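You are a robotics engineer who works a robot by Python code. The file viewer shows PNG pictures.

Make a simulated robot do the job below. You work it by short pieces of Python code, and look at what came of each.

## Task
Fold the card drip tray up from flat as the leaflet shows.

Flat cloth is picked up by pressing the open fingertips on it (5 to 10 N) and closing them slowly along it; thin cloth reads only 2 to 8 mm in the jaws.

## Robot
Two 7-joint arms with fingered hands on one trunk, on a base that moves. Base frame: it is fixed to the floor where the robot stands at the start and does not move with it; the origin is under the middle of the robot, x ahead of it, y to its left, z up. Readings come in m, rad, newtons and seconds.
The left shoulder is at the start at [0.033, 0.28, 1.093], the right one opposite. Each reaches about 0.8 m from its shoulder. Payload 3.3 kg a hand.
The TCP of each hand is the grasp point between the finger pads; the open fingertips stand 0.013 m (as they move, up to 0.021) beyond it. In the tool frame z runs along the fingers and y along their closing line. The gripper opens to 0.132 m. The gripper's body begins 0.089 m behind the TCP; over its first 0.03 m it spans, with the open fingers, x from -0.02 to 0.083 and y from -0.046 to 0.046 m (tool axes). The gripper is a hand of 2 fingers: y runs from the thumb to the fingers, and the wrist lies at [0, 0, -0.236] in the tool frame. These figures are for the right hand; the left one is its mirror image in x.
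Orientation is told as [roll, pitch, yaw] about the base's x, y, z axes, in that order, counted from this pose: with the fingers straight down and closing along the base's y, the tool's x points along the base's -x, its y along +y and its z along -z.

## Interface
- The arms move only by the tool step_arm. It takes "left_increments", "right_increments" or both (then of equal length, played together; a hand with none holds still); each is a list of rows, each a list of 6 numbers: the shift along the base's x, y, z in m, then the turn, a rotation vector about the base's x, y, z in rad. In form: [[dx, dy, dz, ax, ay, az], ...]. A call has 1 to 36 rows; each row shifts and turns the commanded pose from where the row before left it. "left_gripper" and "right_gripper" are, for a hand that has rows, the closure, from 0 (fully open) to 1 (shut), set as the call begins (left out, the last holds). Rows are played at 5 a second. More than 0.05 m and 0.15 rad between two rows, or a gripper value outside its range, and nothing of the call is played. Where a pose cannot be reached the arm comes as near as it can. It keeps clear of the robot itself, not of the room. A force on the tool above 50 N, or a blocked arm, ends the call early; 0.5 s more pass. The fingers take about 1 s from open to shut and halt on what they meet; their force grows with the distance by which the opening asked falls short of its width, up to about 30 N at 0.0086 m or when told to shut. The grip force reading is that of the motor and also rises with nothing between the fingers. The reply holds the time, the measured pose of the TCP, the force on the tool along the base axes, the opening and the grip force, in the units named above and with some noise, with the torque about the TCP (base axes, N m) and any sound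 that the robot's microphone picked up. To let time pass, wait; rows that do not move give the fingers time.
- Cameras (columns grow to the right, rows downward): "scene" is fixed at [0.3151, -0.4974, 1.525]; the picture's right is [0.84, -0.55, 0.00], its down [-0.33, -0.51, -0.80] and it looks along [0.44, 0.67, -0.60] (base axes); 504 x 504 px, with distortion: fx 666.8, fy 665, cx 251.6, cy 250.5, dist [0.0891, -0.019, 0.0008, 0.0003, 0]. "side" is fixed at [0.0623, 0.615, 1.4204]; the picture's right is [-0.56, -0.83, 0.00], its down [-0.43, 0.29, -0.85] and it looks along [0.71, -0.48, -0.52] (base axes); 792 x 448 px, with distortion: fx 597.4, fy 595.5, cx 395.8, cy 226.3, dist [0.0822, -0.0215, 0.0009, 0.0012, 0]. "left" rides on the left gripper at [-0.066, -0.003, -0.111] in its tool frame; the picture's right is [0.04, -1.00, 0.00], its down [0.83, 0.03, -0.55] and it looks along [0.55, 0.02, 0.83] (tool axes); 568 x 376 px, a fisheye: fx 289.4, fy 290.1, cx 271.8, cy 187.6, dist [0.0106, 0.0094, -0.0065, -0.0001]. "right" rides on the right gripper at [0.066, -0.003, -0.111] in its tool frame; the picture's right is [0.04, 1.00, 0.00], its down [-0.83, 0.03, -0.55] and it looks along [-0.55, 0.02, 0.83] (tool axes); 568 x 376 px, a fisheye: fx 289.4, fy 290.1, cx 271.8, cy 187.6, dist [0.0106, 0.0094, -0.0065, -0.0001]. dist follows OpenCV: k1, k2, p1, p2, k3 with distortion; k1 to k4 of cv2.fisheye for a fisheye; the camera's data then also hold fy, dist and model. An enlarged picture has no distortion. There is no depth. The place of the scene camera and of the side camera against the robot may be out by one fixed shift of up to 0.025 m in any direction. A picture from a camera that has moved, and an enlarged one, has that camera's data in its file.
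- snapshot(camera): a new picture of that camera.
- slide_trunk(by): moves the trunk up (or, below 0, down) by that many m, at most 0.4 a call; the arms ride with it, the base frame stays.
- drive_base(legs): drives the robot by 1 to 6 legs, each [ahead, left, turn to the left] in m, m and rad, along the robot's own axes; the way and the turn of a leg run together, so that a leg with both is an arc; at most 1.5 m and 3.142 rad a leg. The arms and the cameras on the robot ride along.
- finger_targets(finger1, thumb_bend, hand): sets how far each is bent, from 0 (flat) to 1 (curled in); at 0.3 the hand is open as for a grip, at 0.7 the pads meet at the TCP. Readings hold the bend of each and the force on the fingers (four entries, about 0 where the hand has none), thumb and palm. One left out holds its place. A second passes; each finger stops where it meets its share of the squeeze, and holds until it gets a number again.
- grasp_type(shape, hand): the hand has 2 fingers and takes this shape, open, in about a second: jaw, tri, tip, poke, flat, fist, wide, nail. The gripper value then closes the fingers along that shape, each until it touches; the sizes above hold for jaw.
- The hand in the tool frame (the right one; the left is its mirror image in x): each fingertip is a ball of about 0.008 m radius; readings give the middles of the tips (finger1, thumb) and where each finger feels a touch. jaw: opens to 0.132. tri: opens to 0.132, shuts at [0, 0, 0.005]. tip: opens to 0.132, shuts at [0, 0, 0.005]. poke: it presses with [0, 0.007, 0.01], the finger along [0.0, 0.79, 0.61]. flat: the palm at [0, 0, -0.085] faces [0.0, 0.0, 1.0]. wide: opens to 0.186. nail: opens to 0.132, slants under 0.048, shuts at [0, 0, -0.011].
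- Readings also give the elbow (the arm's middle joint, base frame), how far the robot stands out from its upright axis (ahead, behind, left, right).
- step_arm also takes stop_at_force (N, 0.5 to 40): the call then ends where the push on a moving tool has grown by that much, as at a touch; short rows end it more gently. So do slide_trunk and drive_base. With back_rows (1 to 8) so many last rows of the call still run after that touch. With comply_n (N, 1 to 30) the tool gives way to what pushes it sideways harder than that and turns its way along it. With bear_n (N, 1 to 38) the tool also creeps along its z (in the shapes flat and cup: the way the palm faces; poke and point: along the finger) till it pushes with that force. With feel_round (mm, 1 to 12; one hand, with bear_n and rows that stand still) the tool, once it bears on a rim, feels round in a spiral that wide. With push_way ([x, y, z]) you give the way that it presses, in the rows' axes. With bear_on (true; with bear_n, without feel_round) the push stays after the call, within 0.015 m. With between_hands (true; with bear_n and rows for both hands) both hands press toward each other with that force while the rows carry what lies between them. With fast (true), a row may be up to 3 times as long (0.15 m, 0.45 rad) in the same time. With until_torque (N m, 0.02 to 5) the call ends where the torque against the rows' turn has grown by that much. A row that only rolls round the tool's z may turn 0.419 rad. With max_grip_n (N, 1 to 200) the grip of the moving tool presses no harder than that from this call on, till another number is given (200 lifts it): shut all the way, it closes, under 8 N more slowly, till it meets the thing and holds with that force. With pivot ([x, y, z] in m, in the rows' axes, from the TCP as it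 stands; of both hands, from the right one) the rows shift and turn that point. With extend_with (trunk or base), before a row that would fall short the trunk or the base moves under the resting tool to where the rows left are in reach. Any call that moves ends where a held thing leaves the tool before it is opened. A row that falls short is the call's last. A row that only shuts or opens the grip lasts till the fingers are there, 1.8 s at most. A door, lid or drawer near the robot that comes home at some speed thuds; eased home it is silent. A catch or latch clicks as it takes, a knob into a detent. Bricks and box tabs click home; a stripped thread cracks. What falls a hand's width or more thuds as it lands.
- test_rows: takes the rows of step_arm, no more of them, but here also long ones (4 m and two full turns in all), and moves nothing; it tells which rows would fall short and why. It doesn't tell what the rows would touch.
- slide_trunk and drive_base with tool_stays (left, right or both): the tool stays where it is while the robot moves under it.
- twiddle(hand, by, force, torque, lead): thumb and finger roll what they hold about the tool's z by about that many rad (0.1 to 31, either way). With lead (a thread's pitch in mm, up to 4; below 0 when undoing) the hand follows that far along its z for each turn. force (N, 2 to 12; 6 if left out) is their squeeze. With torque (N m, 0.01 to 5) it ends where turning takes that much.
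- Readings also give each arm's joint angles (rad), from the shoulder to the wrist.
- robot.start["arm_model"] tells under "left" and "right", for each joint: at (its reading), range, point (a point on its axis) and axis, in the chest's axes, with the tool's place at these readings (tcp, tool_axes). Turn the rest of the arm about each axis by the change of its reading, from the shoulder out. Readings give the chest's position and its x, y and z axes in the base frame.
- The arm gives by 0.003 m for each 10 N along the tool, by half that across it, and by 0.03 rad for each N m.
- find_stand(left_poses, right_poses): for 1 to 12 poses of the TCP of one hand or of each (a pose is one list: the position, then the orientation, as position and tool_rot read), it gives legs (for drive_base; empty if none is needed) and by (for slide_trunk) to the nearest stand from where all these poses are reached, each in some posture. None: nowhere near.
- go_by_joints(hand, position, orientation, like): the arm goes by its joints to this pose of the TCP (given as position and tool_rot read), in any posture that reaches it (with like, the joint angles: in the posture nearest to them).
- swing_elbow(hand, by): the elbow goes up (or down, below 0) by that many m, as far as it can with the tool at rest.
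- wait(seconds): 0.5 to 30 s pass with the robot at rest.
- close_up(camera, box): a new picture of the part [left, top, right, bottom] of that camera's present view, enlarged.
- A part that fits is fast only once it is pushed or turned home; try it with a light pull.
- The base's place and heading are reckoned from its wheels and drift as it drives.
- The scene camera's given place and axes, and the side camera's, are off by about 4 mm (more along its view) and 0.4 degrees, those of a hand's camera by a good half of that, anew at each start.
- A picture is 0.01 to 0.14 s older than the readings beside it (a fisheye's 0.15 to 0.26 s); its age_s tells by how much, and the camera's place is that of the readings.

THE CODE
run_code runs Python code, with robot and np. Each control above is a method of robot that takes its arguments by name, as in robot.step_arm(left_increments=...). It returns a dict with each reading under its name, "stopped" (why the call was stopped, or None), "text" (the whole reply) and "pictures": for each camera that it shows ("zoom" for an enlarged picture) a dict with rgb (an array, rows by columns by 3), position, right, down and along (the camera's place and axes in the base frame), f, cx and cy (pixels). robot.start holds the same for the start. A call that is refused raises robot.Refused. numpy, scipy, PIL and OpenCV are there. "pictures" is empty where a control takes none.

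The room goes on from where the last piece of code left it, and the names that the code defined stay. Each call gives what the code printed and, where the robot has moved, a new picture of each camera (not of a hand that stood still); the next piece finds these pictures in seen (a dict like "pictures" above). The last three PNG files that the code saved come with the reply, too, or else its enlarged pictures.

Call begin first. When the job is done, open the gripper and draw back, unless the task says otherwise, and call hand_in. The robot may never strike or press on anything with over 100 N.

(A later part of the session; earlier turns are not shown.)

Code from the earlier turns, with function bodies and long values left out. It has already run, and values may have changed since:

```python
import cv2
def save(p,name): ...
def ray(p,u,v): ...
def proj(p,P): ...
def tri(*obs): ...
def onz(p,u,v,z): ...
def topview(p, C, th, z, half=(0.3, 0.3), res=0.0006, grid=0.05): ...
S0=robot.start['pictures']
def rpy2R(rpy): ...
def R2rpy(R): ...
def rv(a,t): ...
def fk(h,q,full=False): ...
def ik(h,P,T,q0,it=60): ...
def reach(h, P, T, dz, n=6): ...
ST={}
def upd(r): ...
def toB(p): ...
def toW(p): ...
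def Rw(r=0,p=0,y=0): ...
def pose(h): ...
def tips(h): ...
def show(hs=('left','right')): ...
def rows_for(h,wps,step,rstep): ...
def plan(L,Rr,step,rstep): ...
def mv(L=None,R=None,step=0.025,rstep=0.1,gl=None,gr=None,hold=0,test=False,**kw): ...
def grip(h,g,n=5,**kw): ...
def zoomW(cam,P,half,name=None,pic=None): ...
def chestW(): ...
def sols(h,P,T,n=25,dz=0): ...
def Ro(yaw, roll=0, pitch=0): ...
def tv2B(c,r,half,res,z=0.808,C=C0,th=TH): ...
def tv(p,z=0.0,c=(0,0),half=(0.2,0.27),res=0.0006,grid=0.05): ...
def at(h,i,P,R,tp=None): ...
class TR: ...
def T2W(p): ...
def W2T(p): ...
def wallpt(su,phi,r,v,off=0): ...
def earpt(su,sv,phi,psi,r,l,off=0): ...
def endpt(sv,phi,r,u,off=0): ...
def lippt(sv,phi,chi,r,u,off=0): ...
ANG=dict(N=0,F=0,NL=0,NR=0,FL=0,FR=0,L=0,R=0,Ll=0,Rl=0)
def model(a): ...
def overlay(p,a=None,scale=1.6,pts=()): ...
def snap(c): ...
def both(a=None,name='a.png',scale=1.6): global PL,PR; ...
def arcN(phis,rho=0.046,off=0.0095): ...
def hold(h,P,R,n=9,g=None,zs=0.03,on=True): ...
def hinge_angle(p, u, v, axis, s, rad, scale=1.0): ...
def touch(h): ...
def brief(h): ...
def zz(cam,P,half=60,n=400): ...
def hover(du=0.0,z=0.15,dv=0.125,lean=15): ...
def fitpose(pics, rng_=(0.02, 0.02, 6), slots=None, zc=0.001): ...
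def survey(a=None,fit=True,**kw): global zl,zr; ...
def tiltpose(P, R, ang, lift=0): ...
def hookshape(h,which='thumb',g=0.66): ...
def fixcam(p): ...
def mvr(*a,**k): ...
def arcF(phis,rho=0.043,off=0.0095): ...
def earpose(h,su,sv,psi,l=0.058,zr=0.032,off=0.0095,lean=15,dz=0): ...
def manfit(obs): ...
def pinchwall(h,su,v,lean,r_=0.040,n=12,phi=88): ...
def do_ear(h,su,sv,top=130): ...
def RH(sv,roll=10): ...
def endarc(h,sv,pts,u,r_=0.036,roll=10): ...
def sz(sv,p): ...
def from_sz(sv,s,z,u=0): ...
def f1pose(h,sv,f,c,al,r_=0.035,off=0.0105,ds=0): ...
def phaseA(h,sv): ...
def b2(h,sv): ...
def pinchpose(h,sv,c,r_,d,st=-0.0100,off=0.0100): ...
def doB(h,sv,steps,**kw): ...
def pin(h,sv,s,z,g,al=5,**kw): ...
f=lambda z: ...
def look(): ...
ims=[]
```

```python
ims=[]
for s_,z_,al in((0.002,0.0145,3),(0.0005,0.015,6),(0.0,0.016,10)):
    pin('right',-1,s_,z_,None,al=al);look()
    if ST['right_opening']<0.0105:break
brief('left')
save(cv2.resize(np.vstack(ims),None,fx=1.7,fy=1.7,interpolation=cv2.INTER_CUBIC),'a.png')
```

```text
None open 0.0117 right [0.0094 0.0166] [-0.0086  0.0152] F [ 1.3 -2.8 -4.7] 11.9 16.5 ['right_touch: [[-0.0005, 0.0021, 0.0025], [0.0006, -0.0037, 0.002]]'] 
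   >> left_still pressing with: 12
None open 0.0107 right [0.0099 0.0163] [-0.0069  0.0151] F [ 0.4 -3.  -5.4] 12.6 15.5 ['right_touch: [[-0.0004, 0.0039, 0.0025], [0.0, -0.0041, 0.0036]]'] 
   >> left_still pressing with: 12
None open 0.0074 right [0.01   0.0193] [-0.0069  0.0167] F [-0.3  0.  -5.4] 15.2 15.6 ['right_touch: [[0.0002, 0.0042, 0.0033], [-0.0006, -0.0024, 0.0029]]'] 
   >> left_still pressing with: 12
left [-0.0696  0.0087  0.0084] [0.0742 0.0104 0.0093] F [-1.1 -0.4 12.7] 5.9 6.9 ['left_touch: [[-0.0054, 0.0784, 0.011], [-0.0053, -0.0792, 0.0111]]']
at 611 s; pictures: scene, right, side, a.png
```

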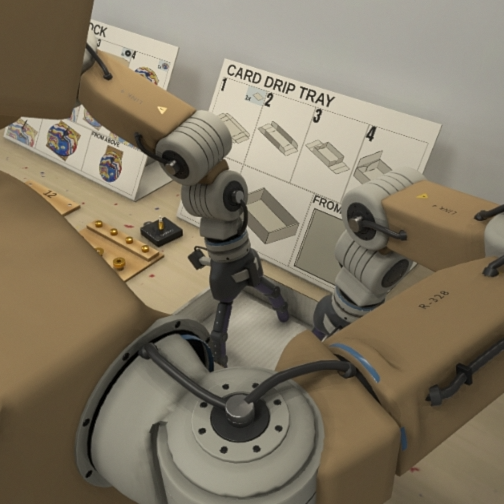

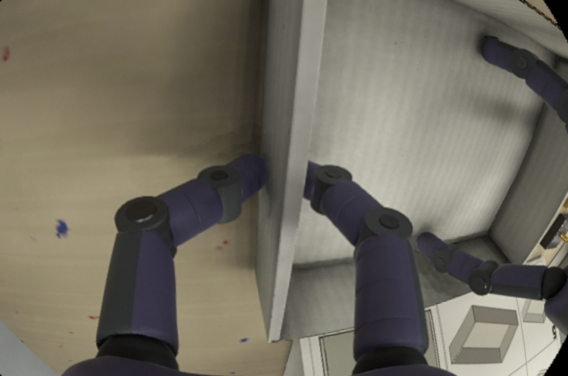

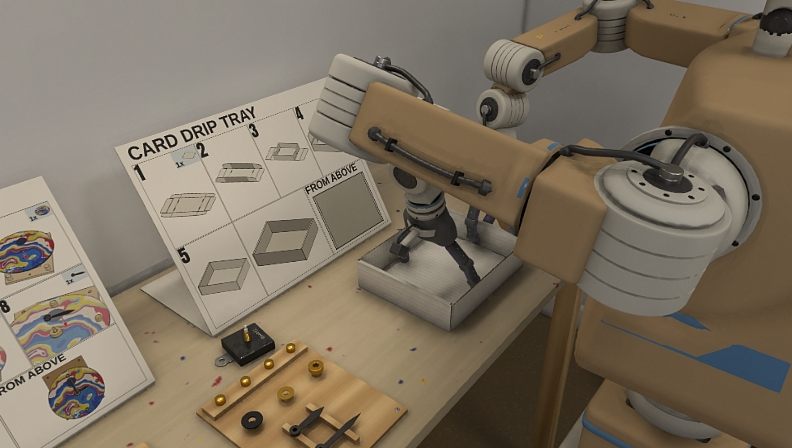

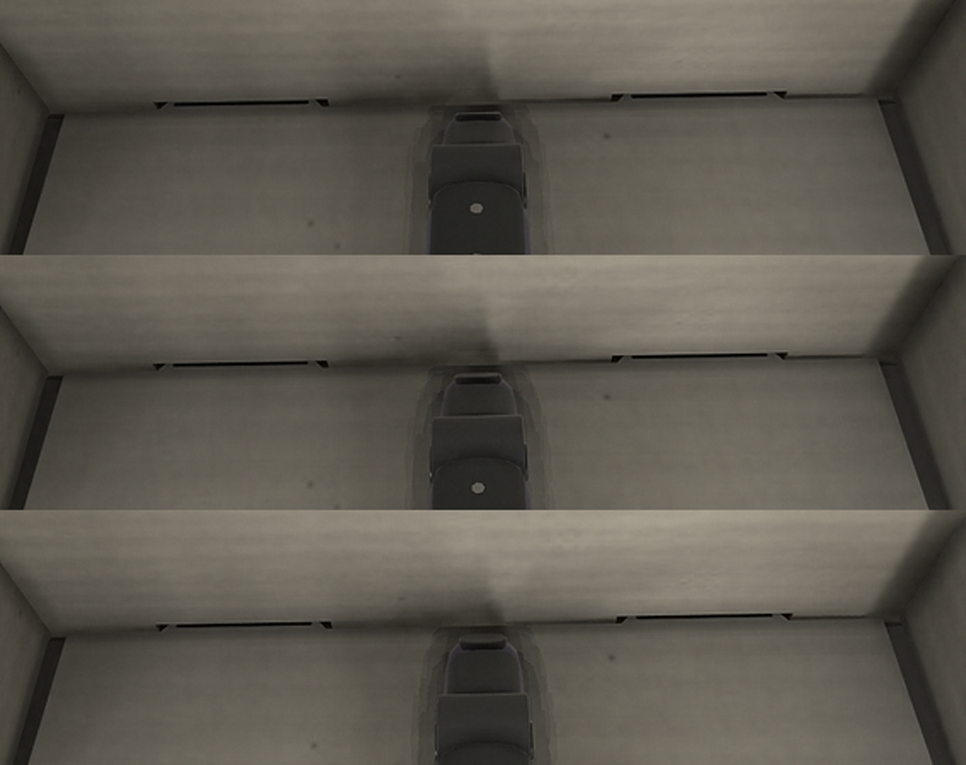

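```python
ims=[]
pin('right',-1,0.001,0.0155,None,al=5)
pin('right',-1,0.001,0.0150,None,al=1);look()
pin('right',-1,0.001,0.0160,0.87,al=1);look()
pin('right',-1,0.001,0.0160,0.78,al=1);look()
save(cv2.resize(np.vstack(ims),None,fx=1.7,fy=1.7,interpolation=cv2.INTER_CUBIC),'a.png')
z3=zoomW('left',T2W([-0.05,-0.11,0.002]),48);z4=zoomW('left',T2W([0.05,-0.11,0.002]),48)
f2=lambda z:np.clip(z['rgb'].astype(float)*1.6,0,255).astype(np.uint8)
save(np.hstack([f2(z3),f2(z4)]),'c.png')
```

```text
None open 0.0073 right [0.0096 0.0159] [-0.0074  0.0148] F [ 0.7  0.5 -5. ] 15.0 15.7 ['right_touch: [[-0.0008, 0.0043, 0.0044], [-0.0003, -0.0028, 0.0027]]'] 
   >> left_still pressing with: 12
None open 0.0072 right [0.009  0.0164] [-0.0081  0.0165] F [ 0.1 -1.2 -4.7] 15.4 16.5 ['right_touch: [[-0.0004, 0.0042, 0.0039], [0.0007, -0.002, 0.0032]]'] 
   >> left_still pressing with: 12
0.87 open 0.0161 right [0.0163 0.0187] [-0.0117  0.0191] F [ 0.3 -0.2 -0.6] 0.0 0.0 [] 
   >> left_still pressing with: 12
0.78 open 0.0286 right [0.0222 0.0167] [-0.0222  0.0152] F [ 0.3 -0.1  0. ] 0.0 0.0 [] 
   >> left_still pressing with: 12
at 617 s; pictures: scene, right, side, a.png, c.png
```

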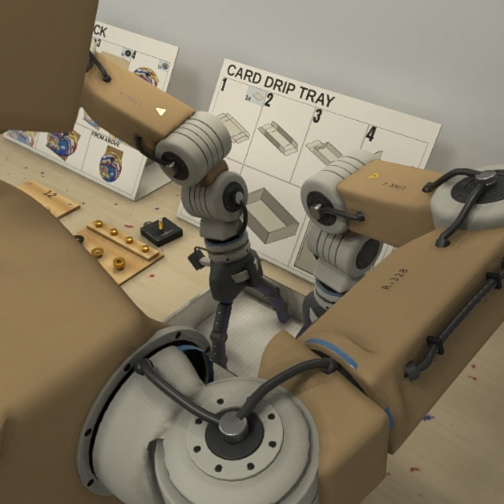

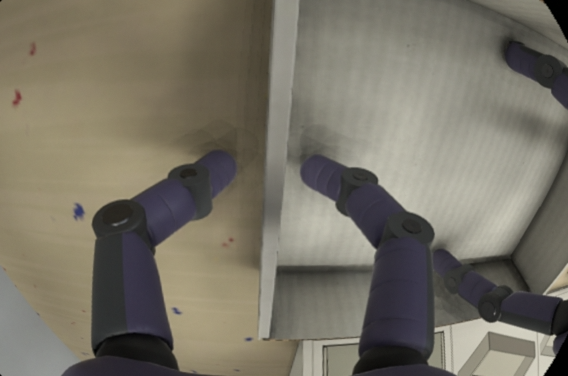

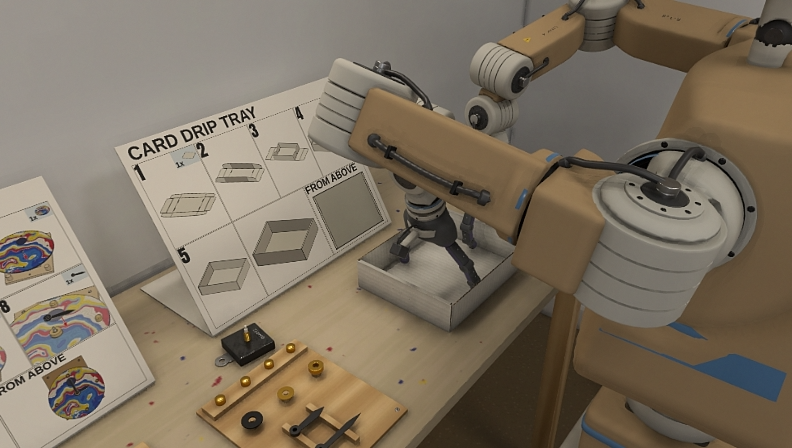

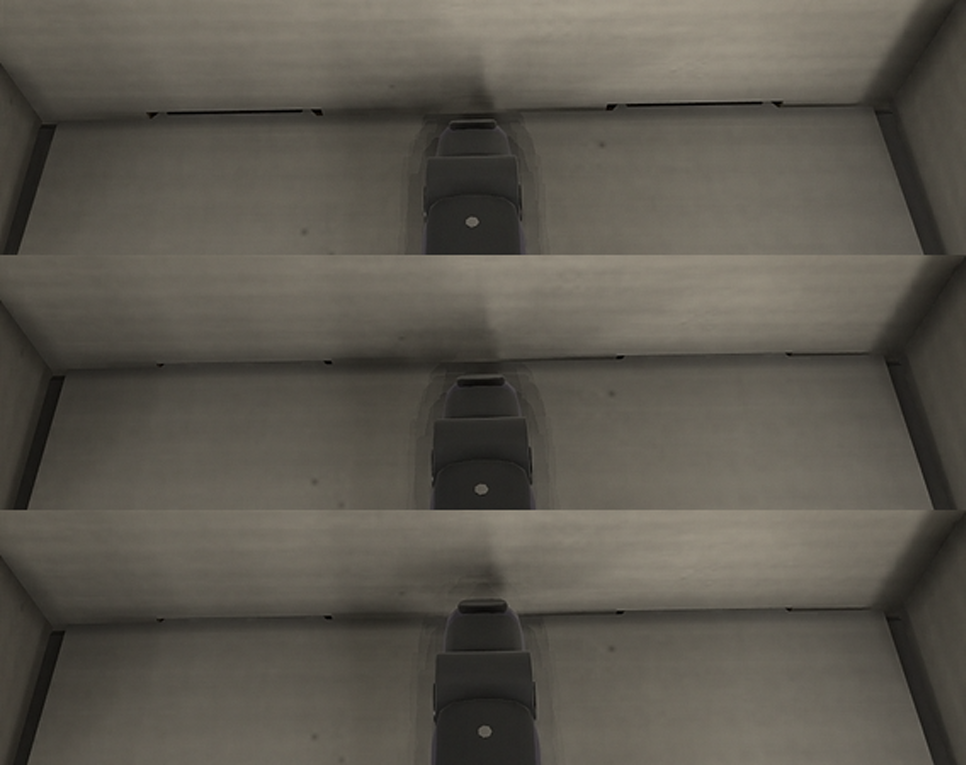

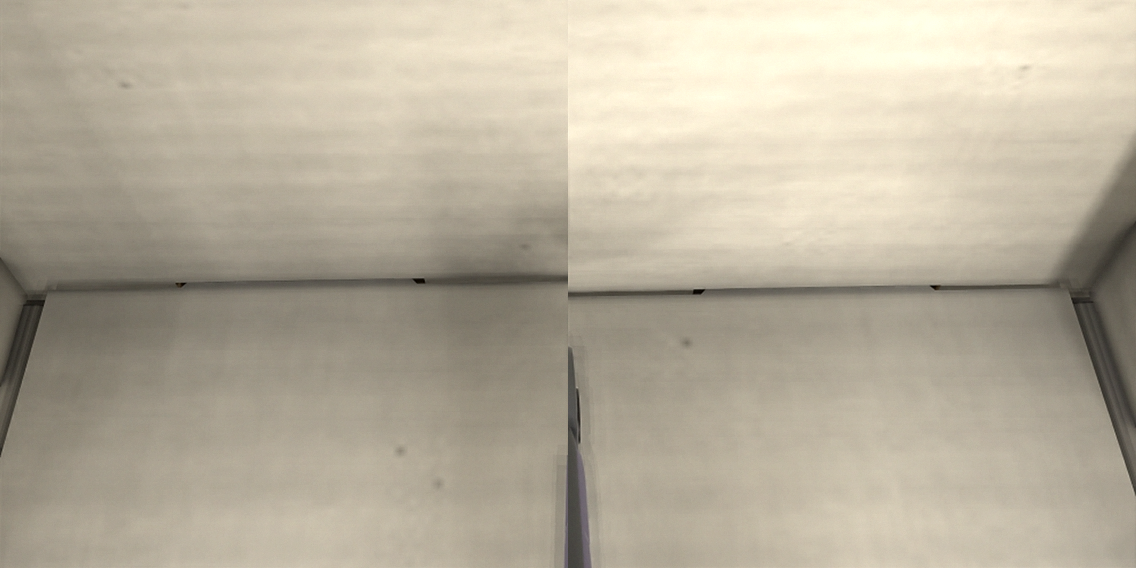

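```python
print(ST.get('heard'))
_upd=upd
def upd(r):
    if r.get('heard'): print('  HEARD',r['heard'],r.get('t'))
    return _upd(r)
ANG.update(R=90,Rl=180)
r=mv(R=(pose('right')[0]+[0,-0.002,0.09],None),step=0.012)
r=mv(L=(pose('left')[0]+[0,0,0.09],None),step=0.012)
r=mv((T2W([0,0.125,0.15]),Ro(90,-15)),(T2W([0,-0.125,0.15]),Ro(90,15)),rstep=0.14,gr=0.0,gl=0.0,hold=5)
survey(fit=False)
```

```text
click, click, click, click
at 625 s; pictures: scene, right, left, side, a.png
```

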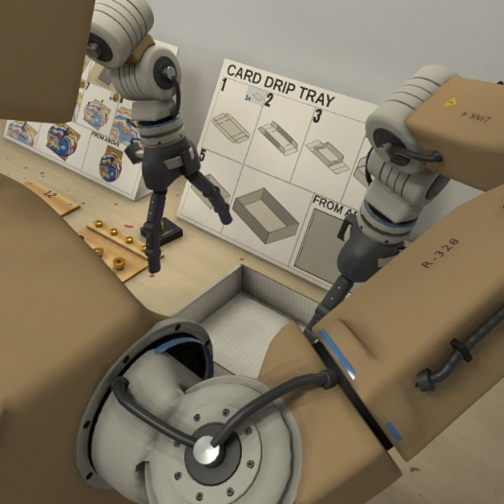

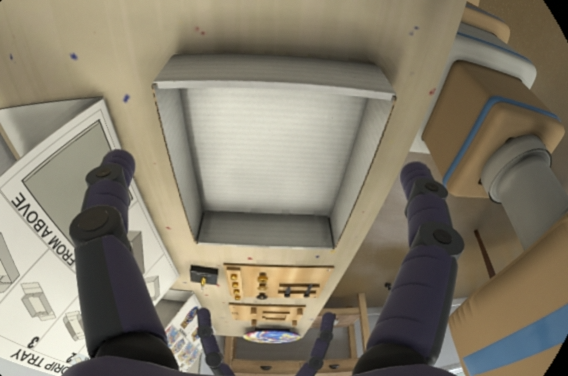

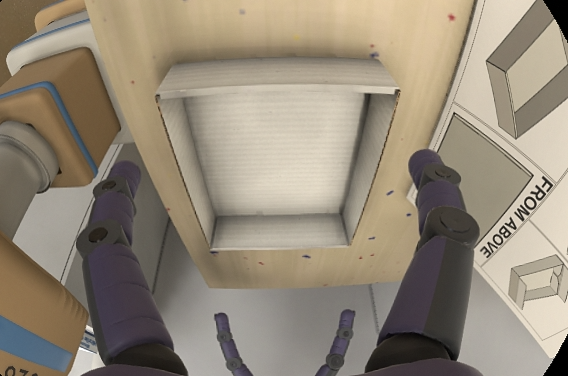

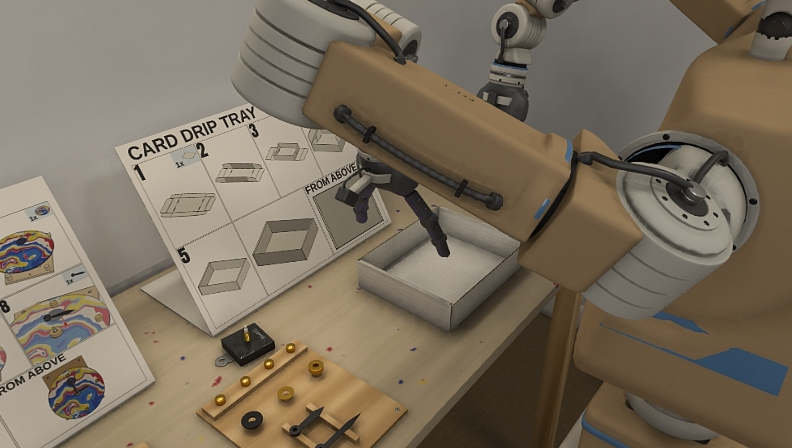

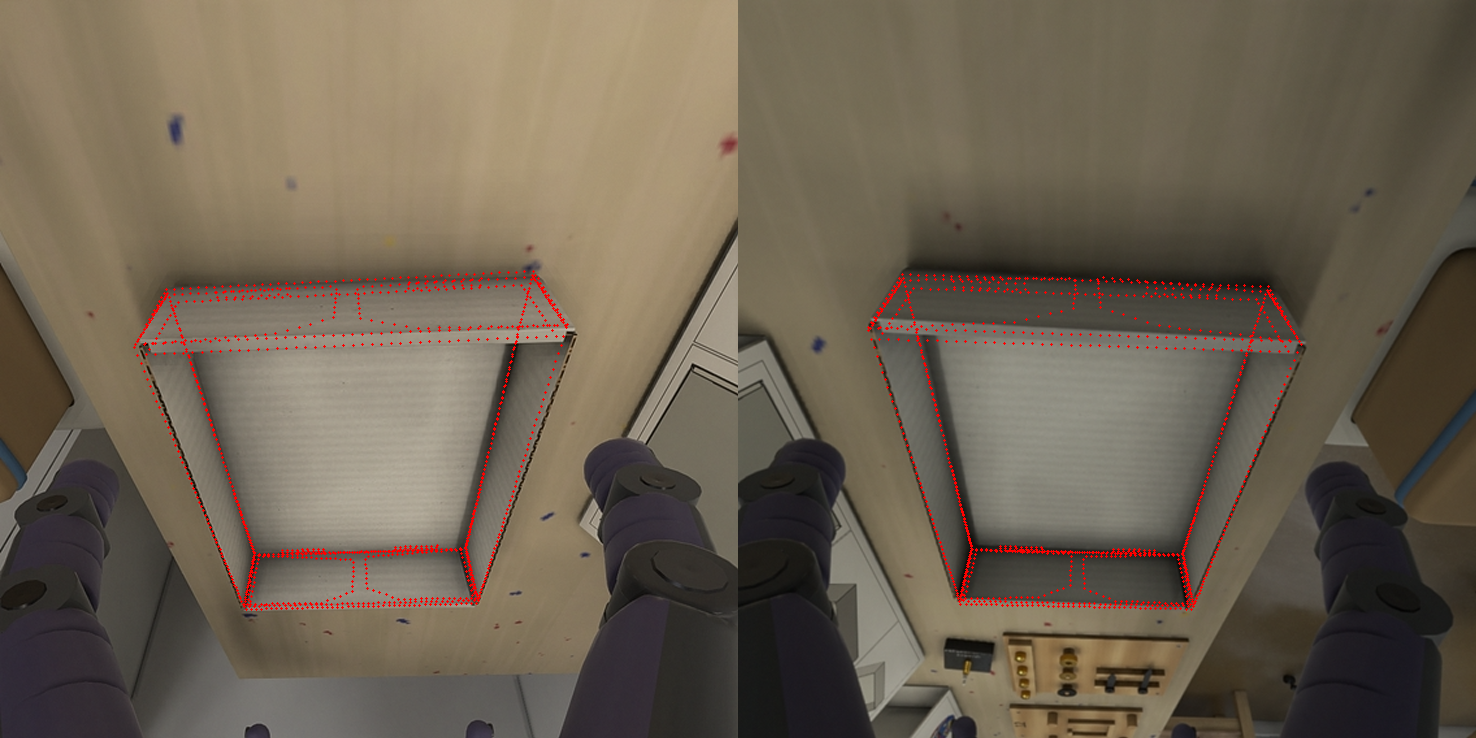

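```python
def inspect():
    out=[]
    for h,sv in(('right',1),('left',-1)):
        k='L' if h=='left' else 'R';gk='gl' if h=='left' else 'gr'
        mv(**{k:(T2W([0,-sv*0.01,0.11]),Ro(90+TR.yaw,sv*16)),gk:0.3})
        mv(**{k:(T2W([0,-sv*0.01,0.025]),None)},step=0.015,hold=2)
        zs=[zoomW(h,T2W([u,sv*0.11,0.002]),48) for u in(-0.05,0.05)]
        out.append(np.hstack([np.clip(z['rgb'][200:360].astype(float)*190/np.median(z['rgb'][300:360]),0,255).astype(np.uint8) for z in zs]))
        mv(**{k:(T2W([0,-sv*0.01,0.11]),None)},step=0.02)
        mv(**{k:(T2W([0,-sv*0.14,0.15]),None)})
    save(cv2.resize(np.vstack(out),None,fx=1.3,fy=1.3,interpolation=cv2.INTER_CUBIC),'a.png')
inspect()
```

```text
at 638 s; pictures: scene, right, left, side, a.png
```

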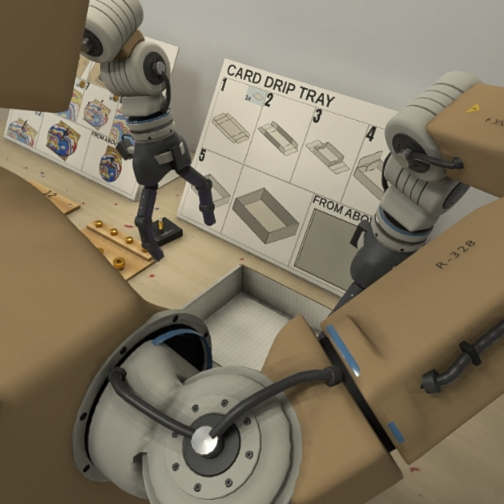

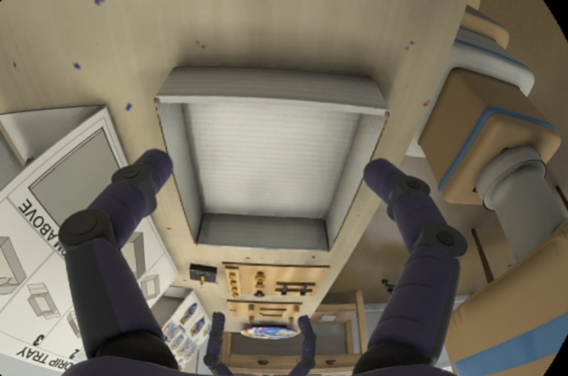

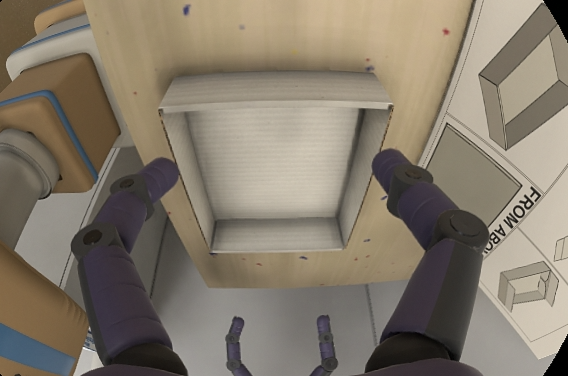

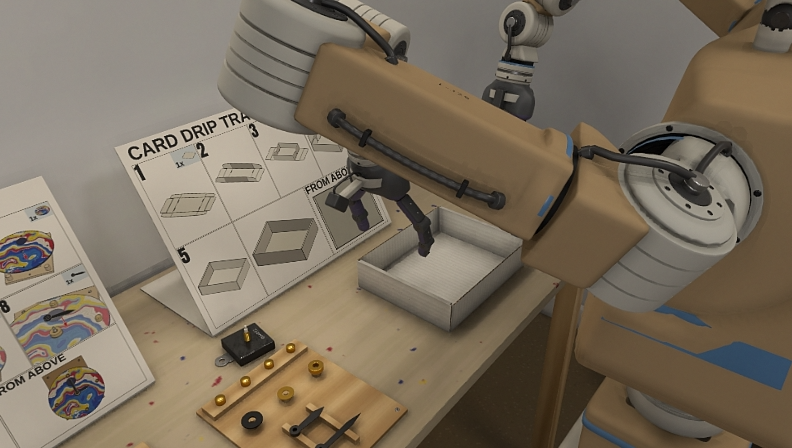

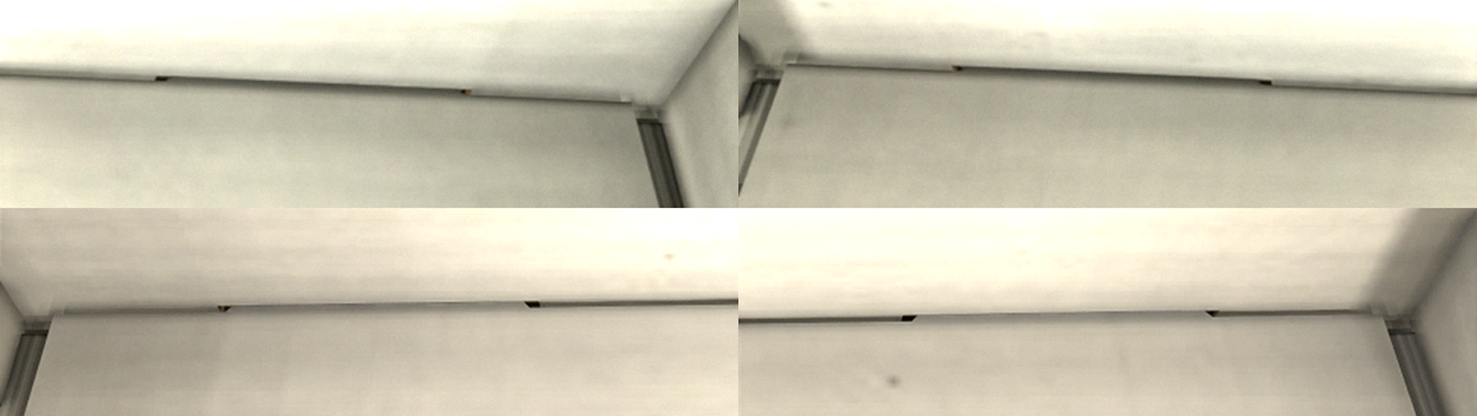

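```python
mv(R=(T2W([-0.093,-0.02,0.13]),Ro(90,18)),gr=0.7)
Pg,Rg=pinchwall('right',-1,0.0,18,n=10,phi=89)
r=mv(R=(Pg+[0.014,0.04,0.0005],Rg),step=0.005,hold=2);brief('right')
grip('right',0.62,n=7)
r=mv(R=(pose('right')[0]+[0,0,0.07],None),step=0.012)
TR.c=TR.c+[0.014,0.04,0]
r=mv((T2W([0,0.125,0.15]),Ro(90,-15)),(T2W([0,-0.125,0.15]),Ro(90,15)),gr=0.0,gl=0.0,hold=5)
ANG.update(N=90,F=90,NL=90,NR=90,FL=90,FR=90)
survey(fit=False)
```

```text
right [-0.1033  0.0008  0.0353] [-0.0891  0.0021  0.0353] F [-0.   0.   0.2] 9.3 9.4 ['right_touch: [[-0.0003, 0.003, 0.0058], [0.0, 0.0006, 0.0049]]'] 
right [-0.0864  0.0397  0.0369] [-0.0722  0.041   0.0369] F [ 0.1  0.4 -0. ] 9.4 9.4 ['right_touch: [[0.0002, 0.0037, 0.0057], [0.0002, 0.0016, 0.0042]]']
at 656 s; pictures: scene, right, left, side, a.png
```

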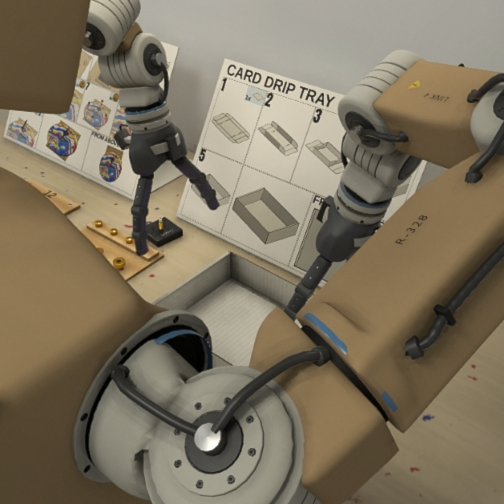

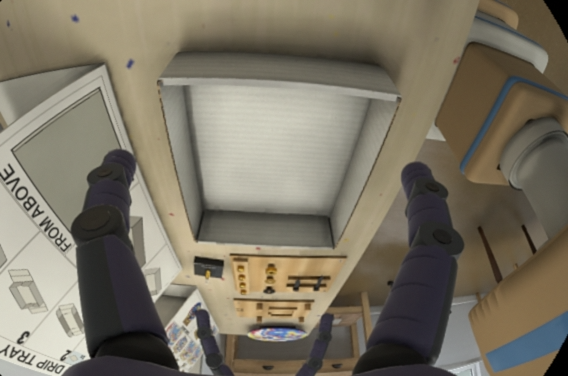

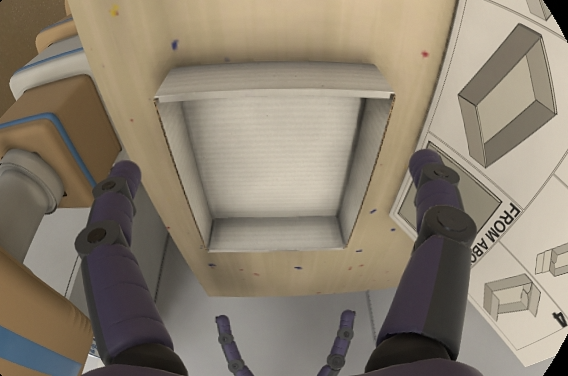

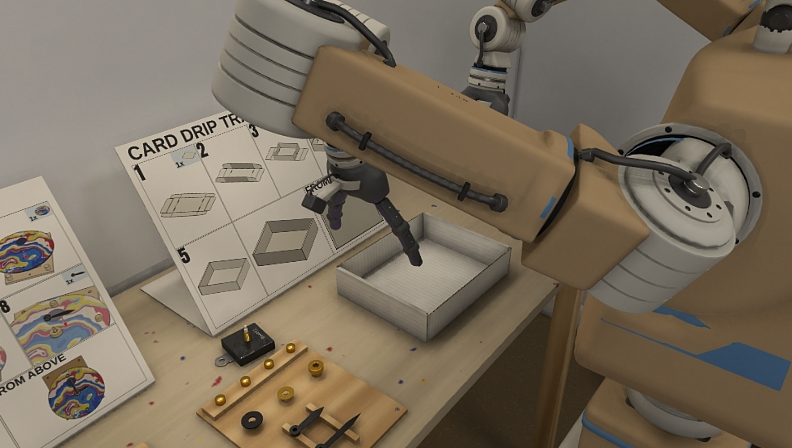

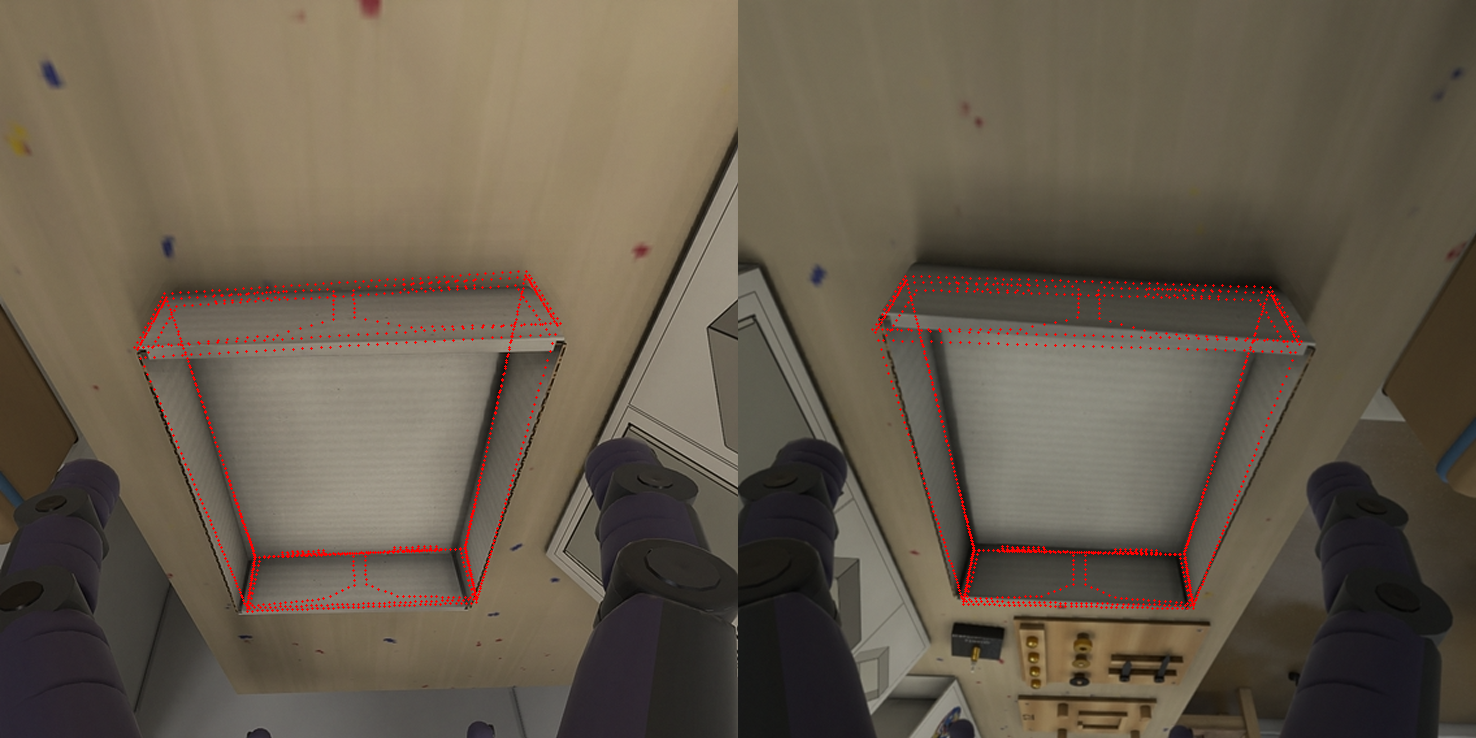

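```python
r=mv(([-0.09,0.15,0.26],Ro(90,-15)),([-0.09,-0.22,0.26],Ro(90,15)),hold=1);print(ST['stopped'])
r=upd(robot.drive_base(legs=[[-0.3,0,0]]));print(ST['stopped'])
r=upd(robot.wait(seconds=20))
sd=snap('side');sc=snap('scene')
u,v=proj(fixcam(sd),toB(T2W([0,0,0.02])))[0]
save(robot.close_up(camera='side',box=[int(u-130),int(v-80),int(u+130),int(v+80)])['pictures']['zoom'],'a.png')
d=np.abs(cv2.GaussianBlur(sd['rgb'],(5,5),0).astype(int)-cv2.GaussianBlur(S0['side']['rgb'],(5,5),0).astype(int)).max(2)
save(np.clip(d*4,0,255).astype(np.uint8),'b.png')
```

```text
None
None
at 680 s; pictures: scene, right, left, side, a.png, b.png
```

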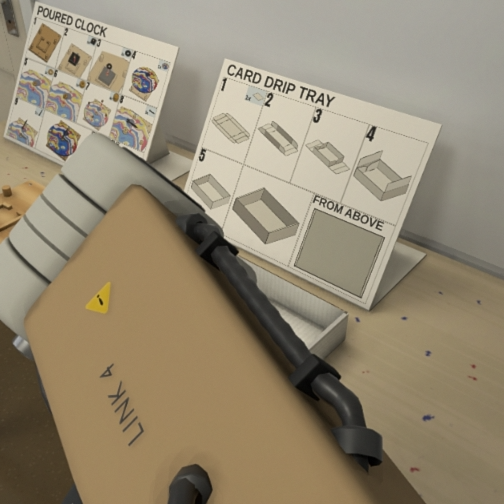

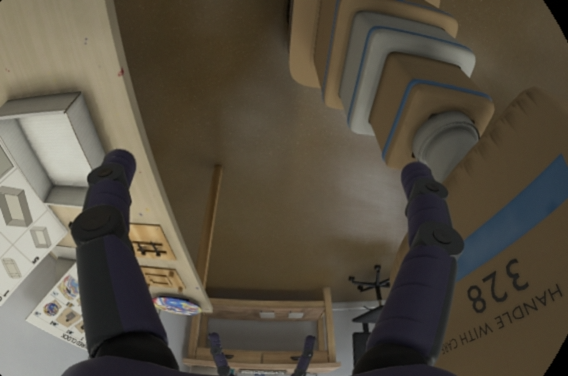

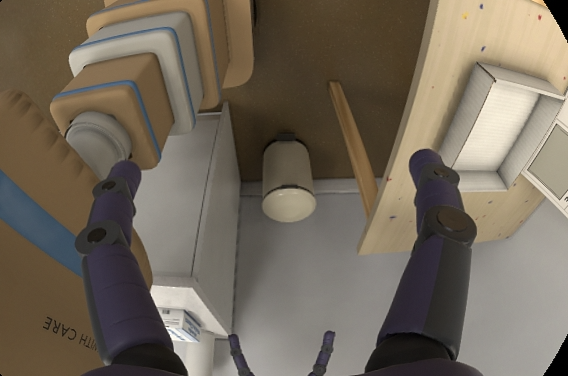

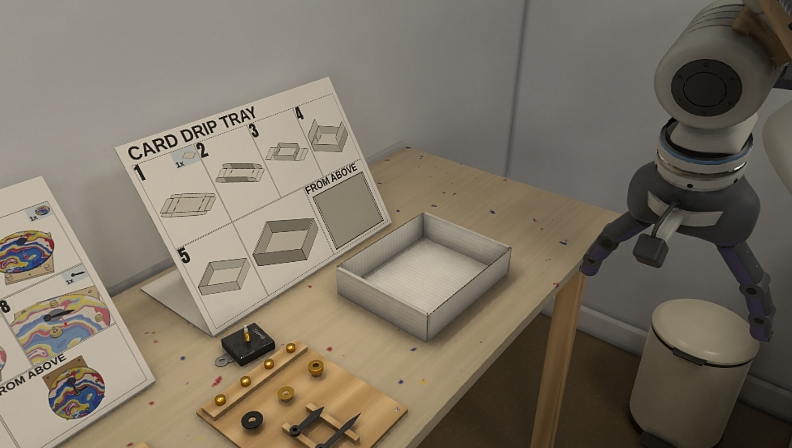

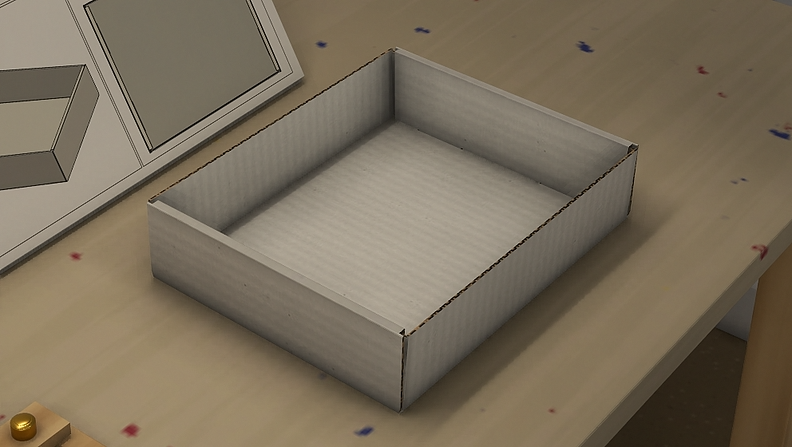

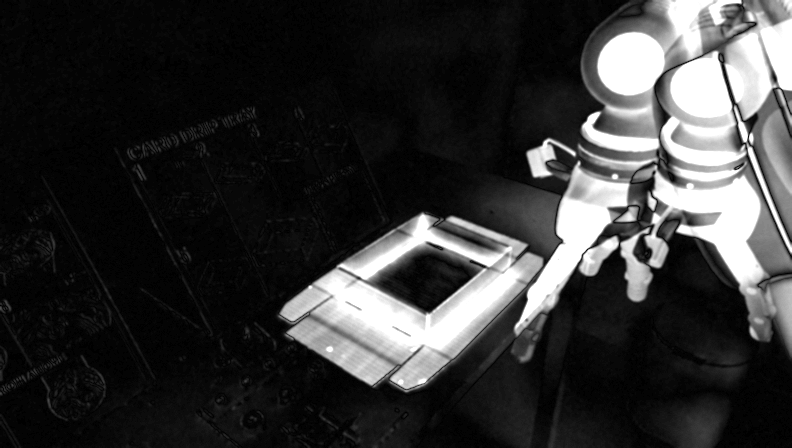

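Request:
hand_in()

```text
Handed in.
```

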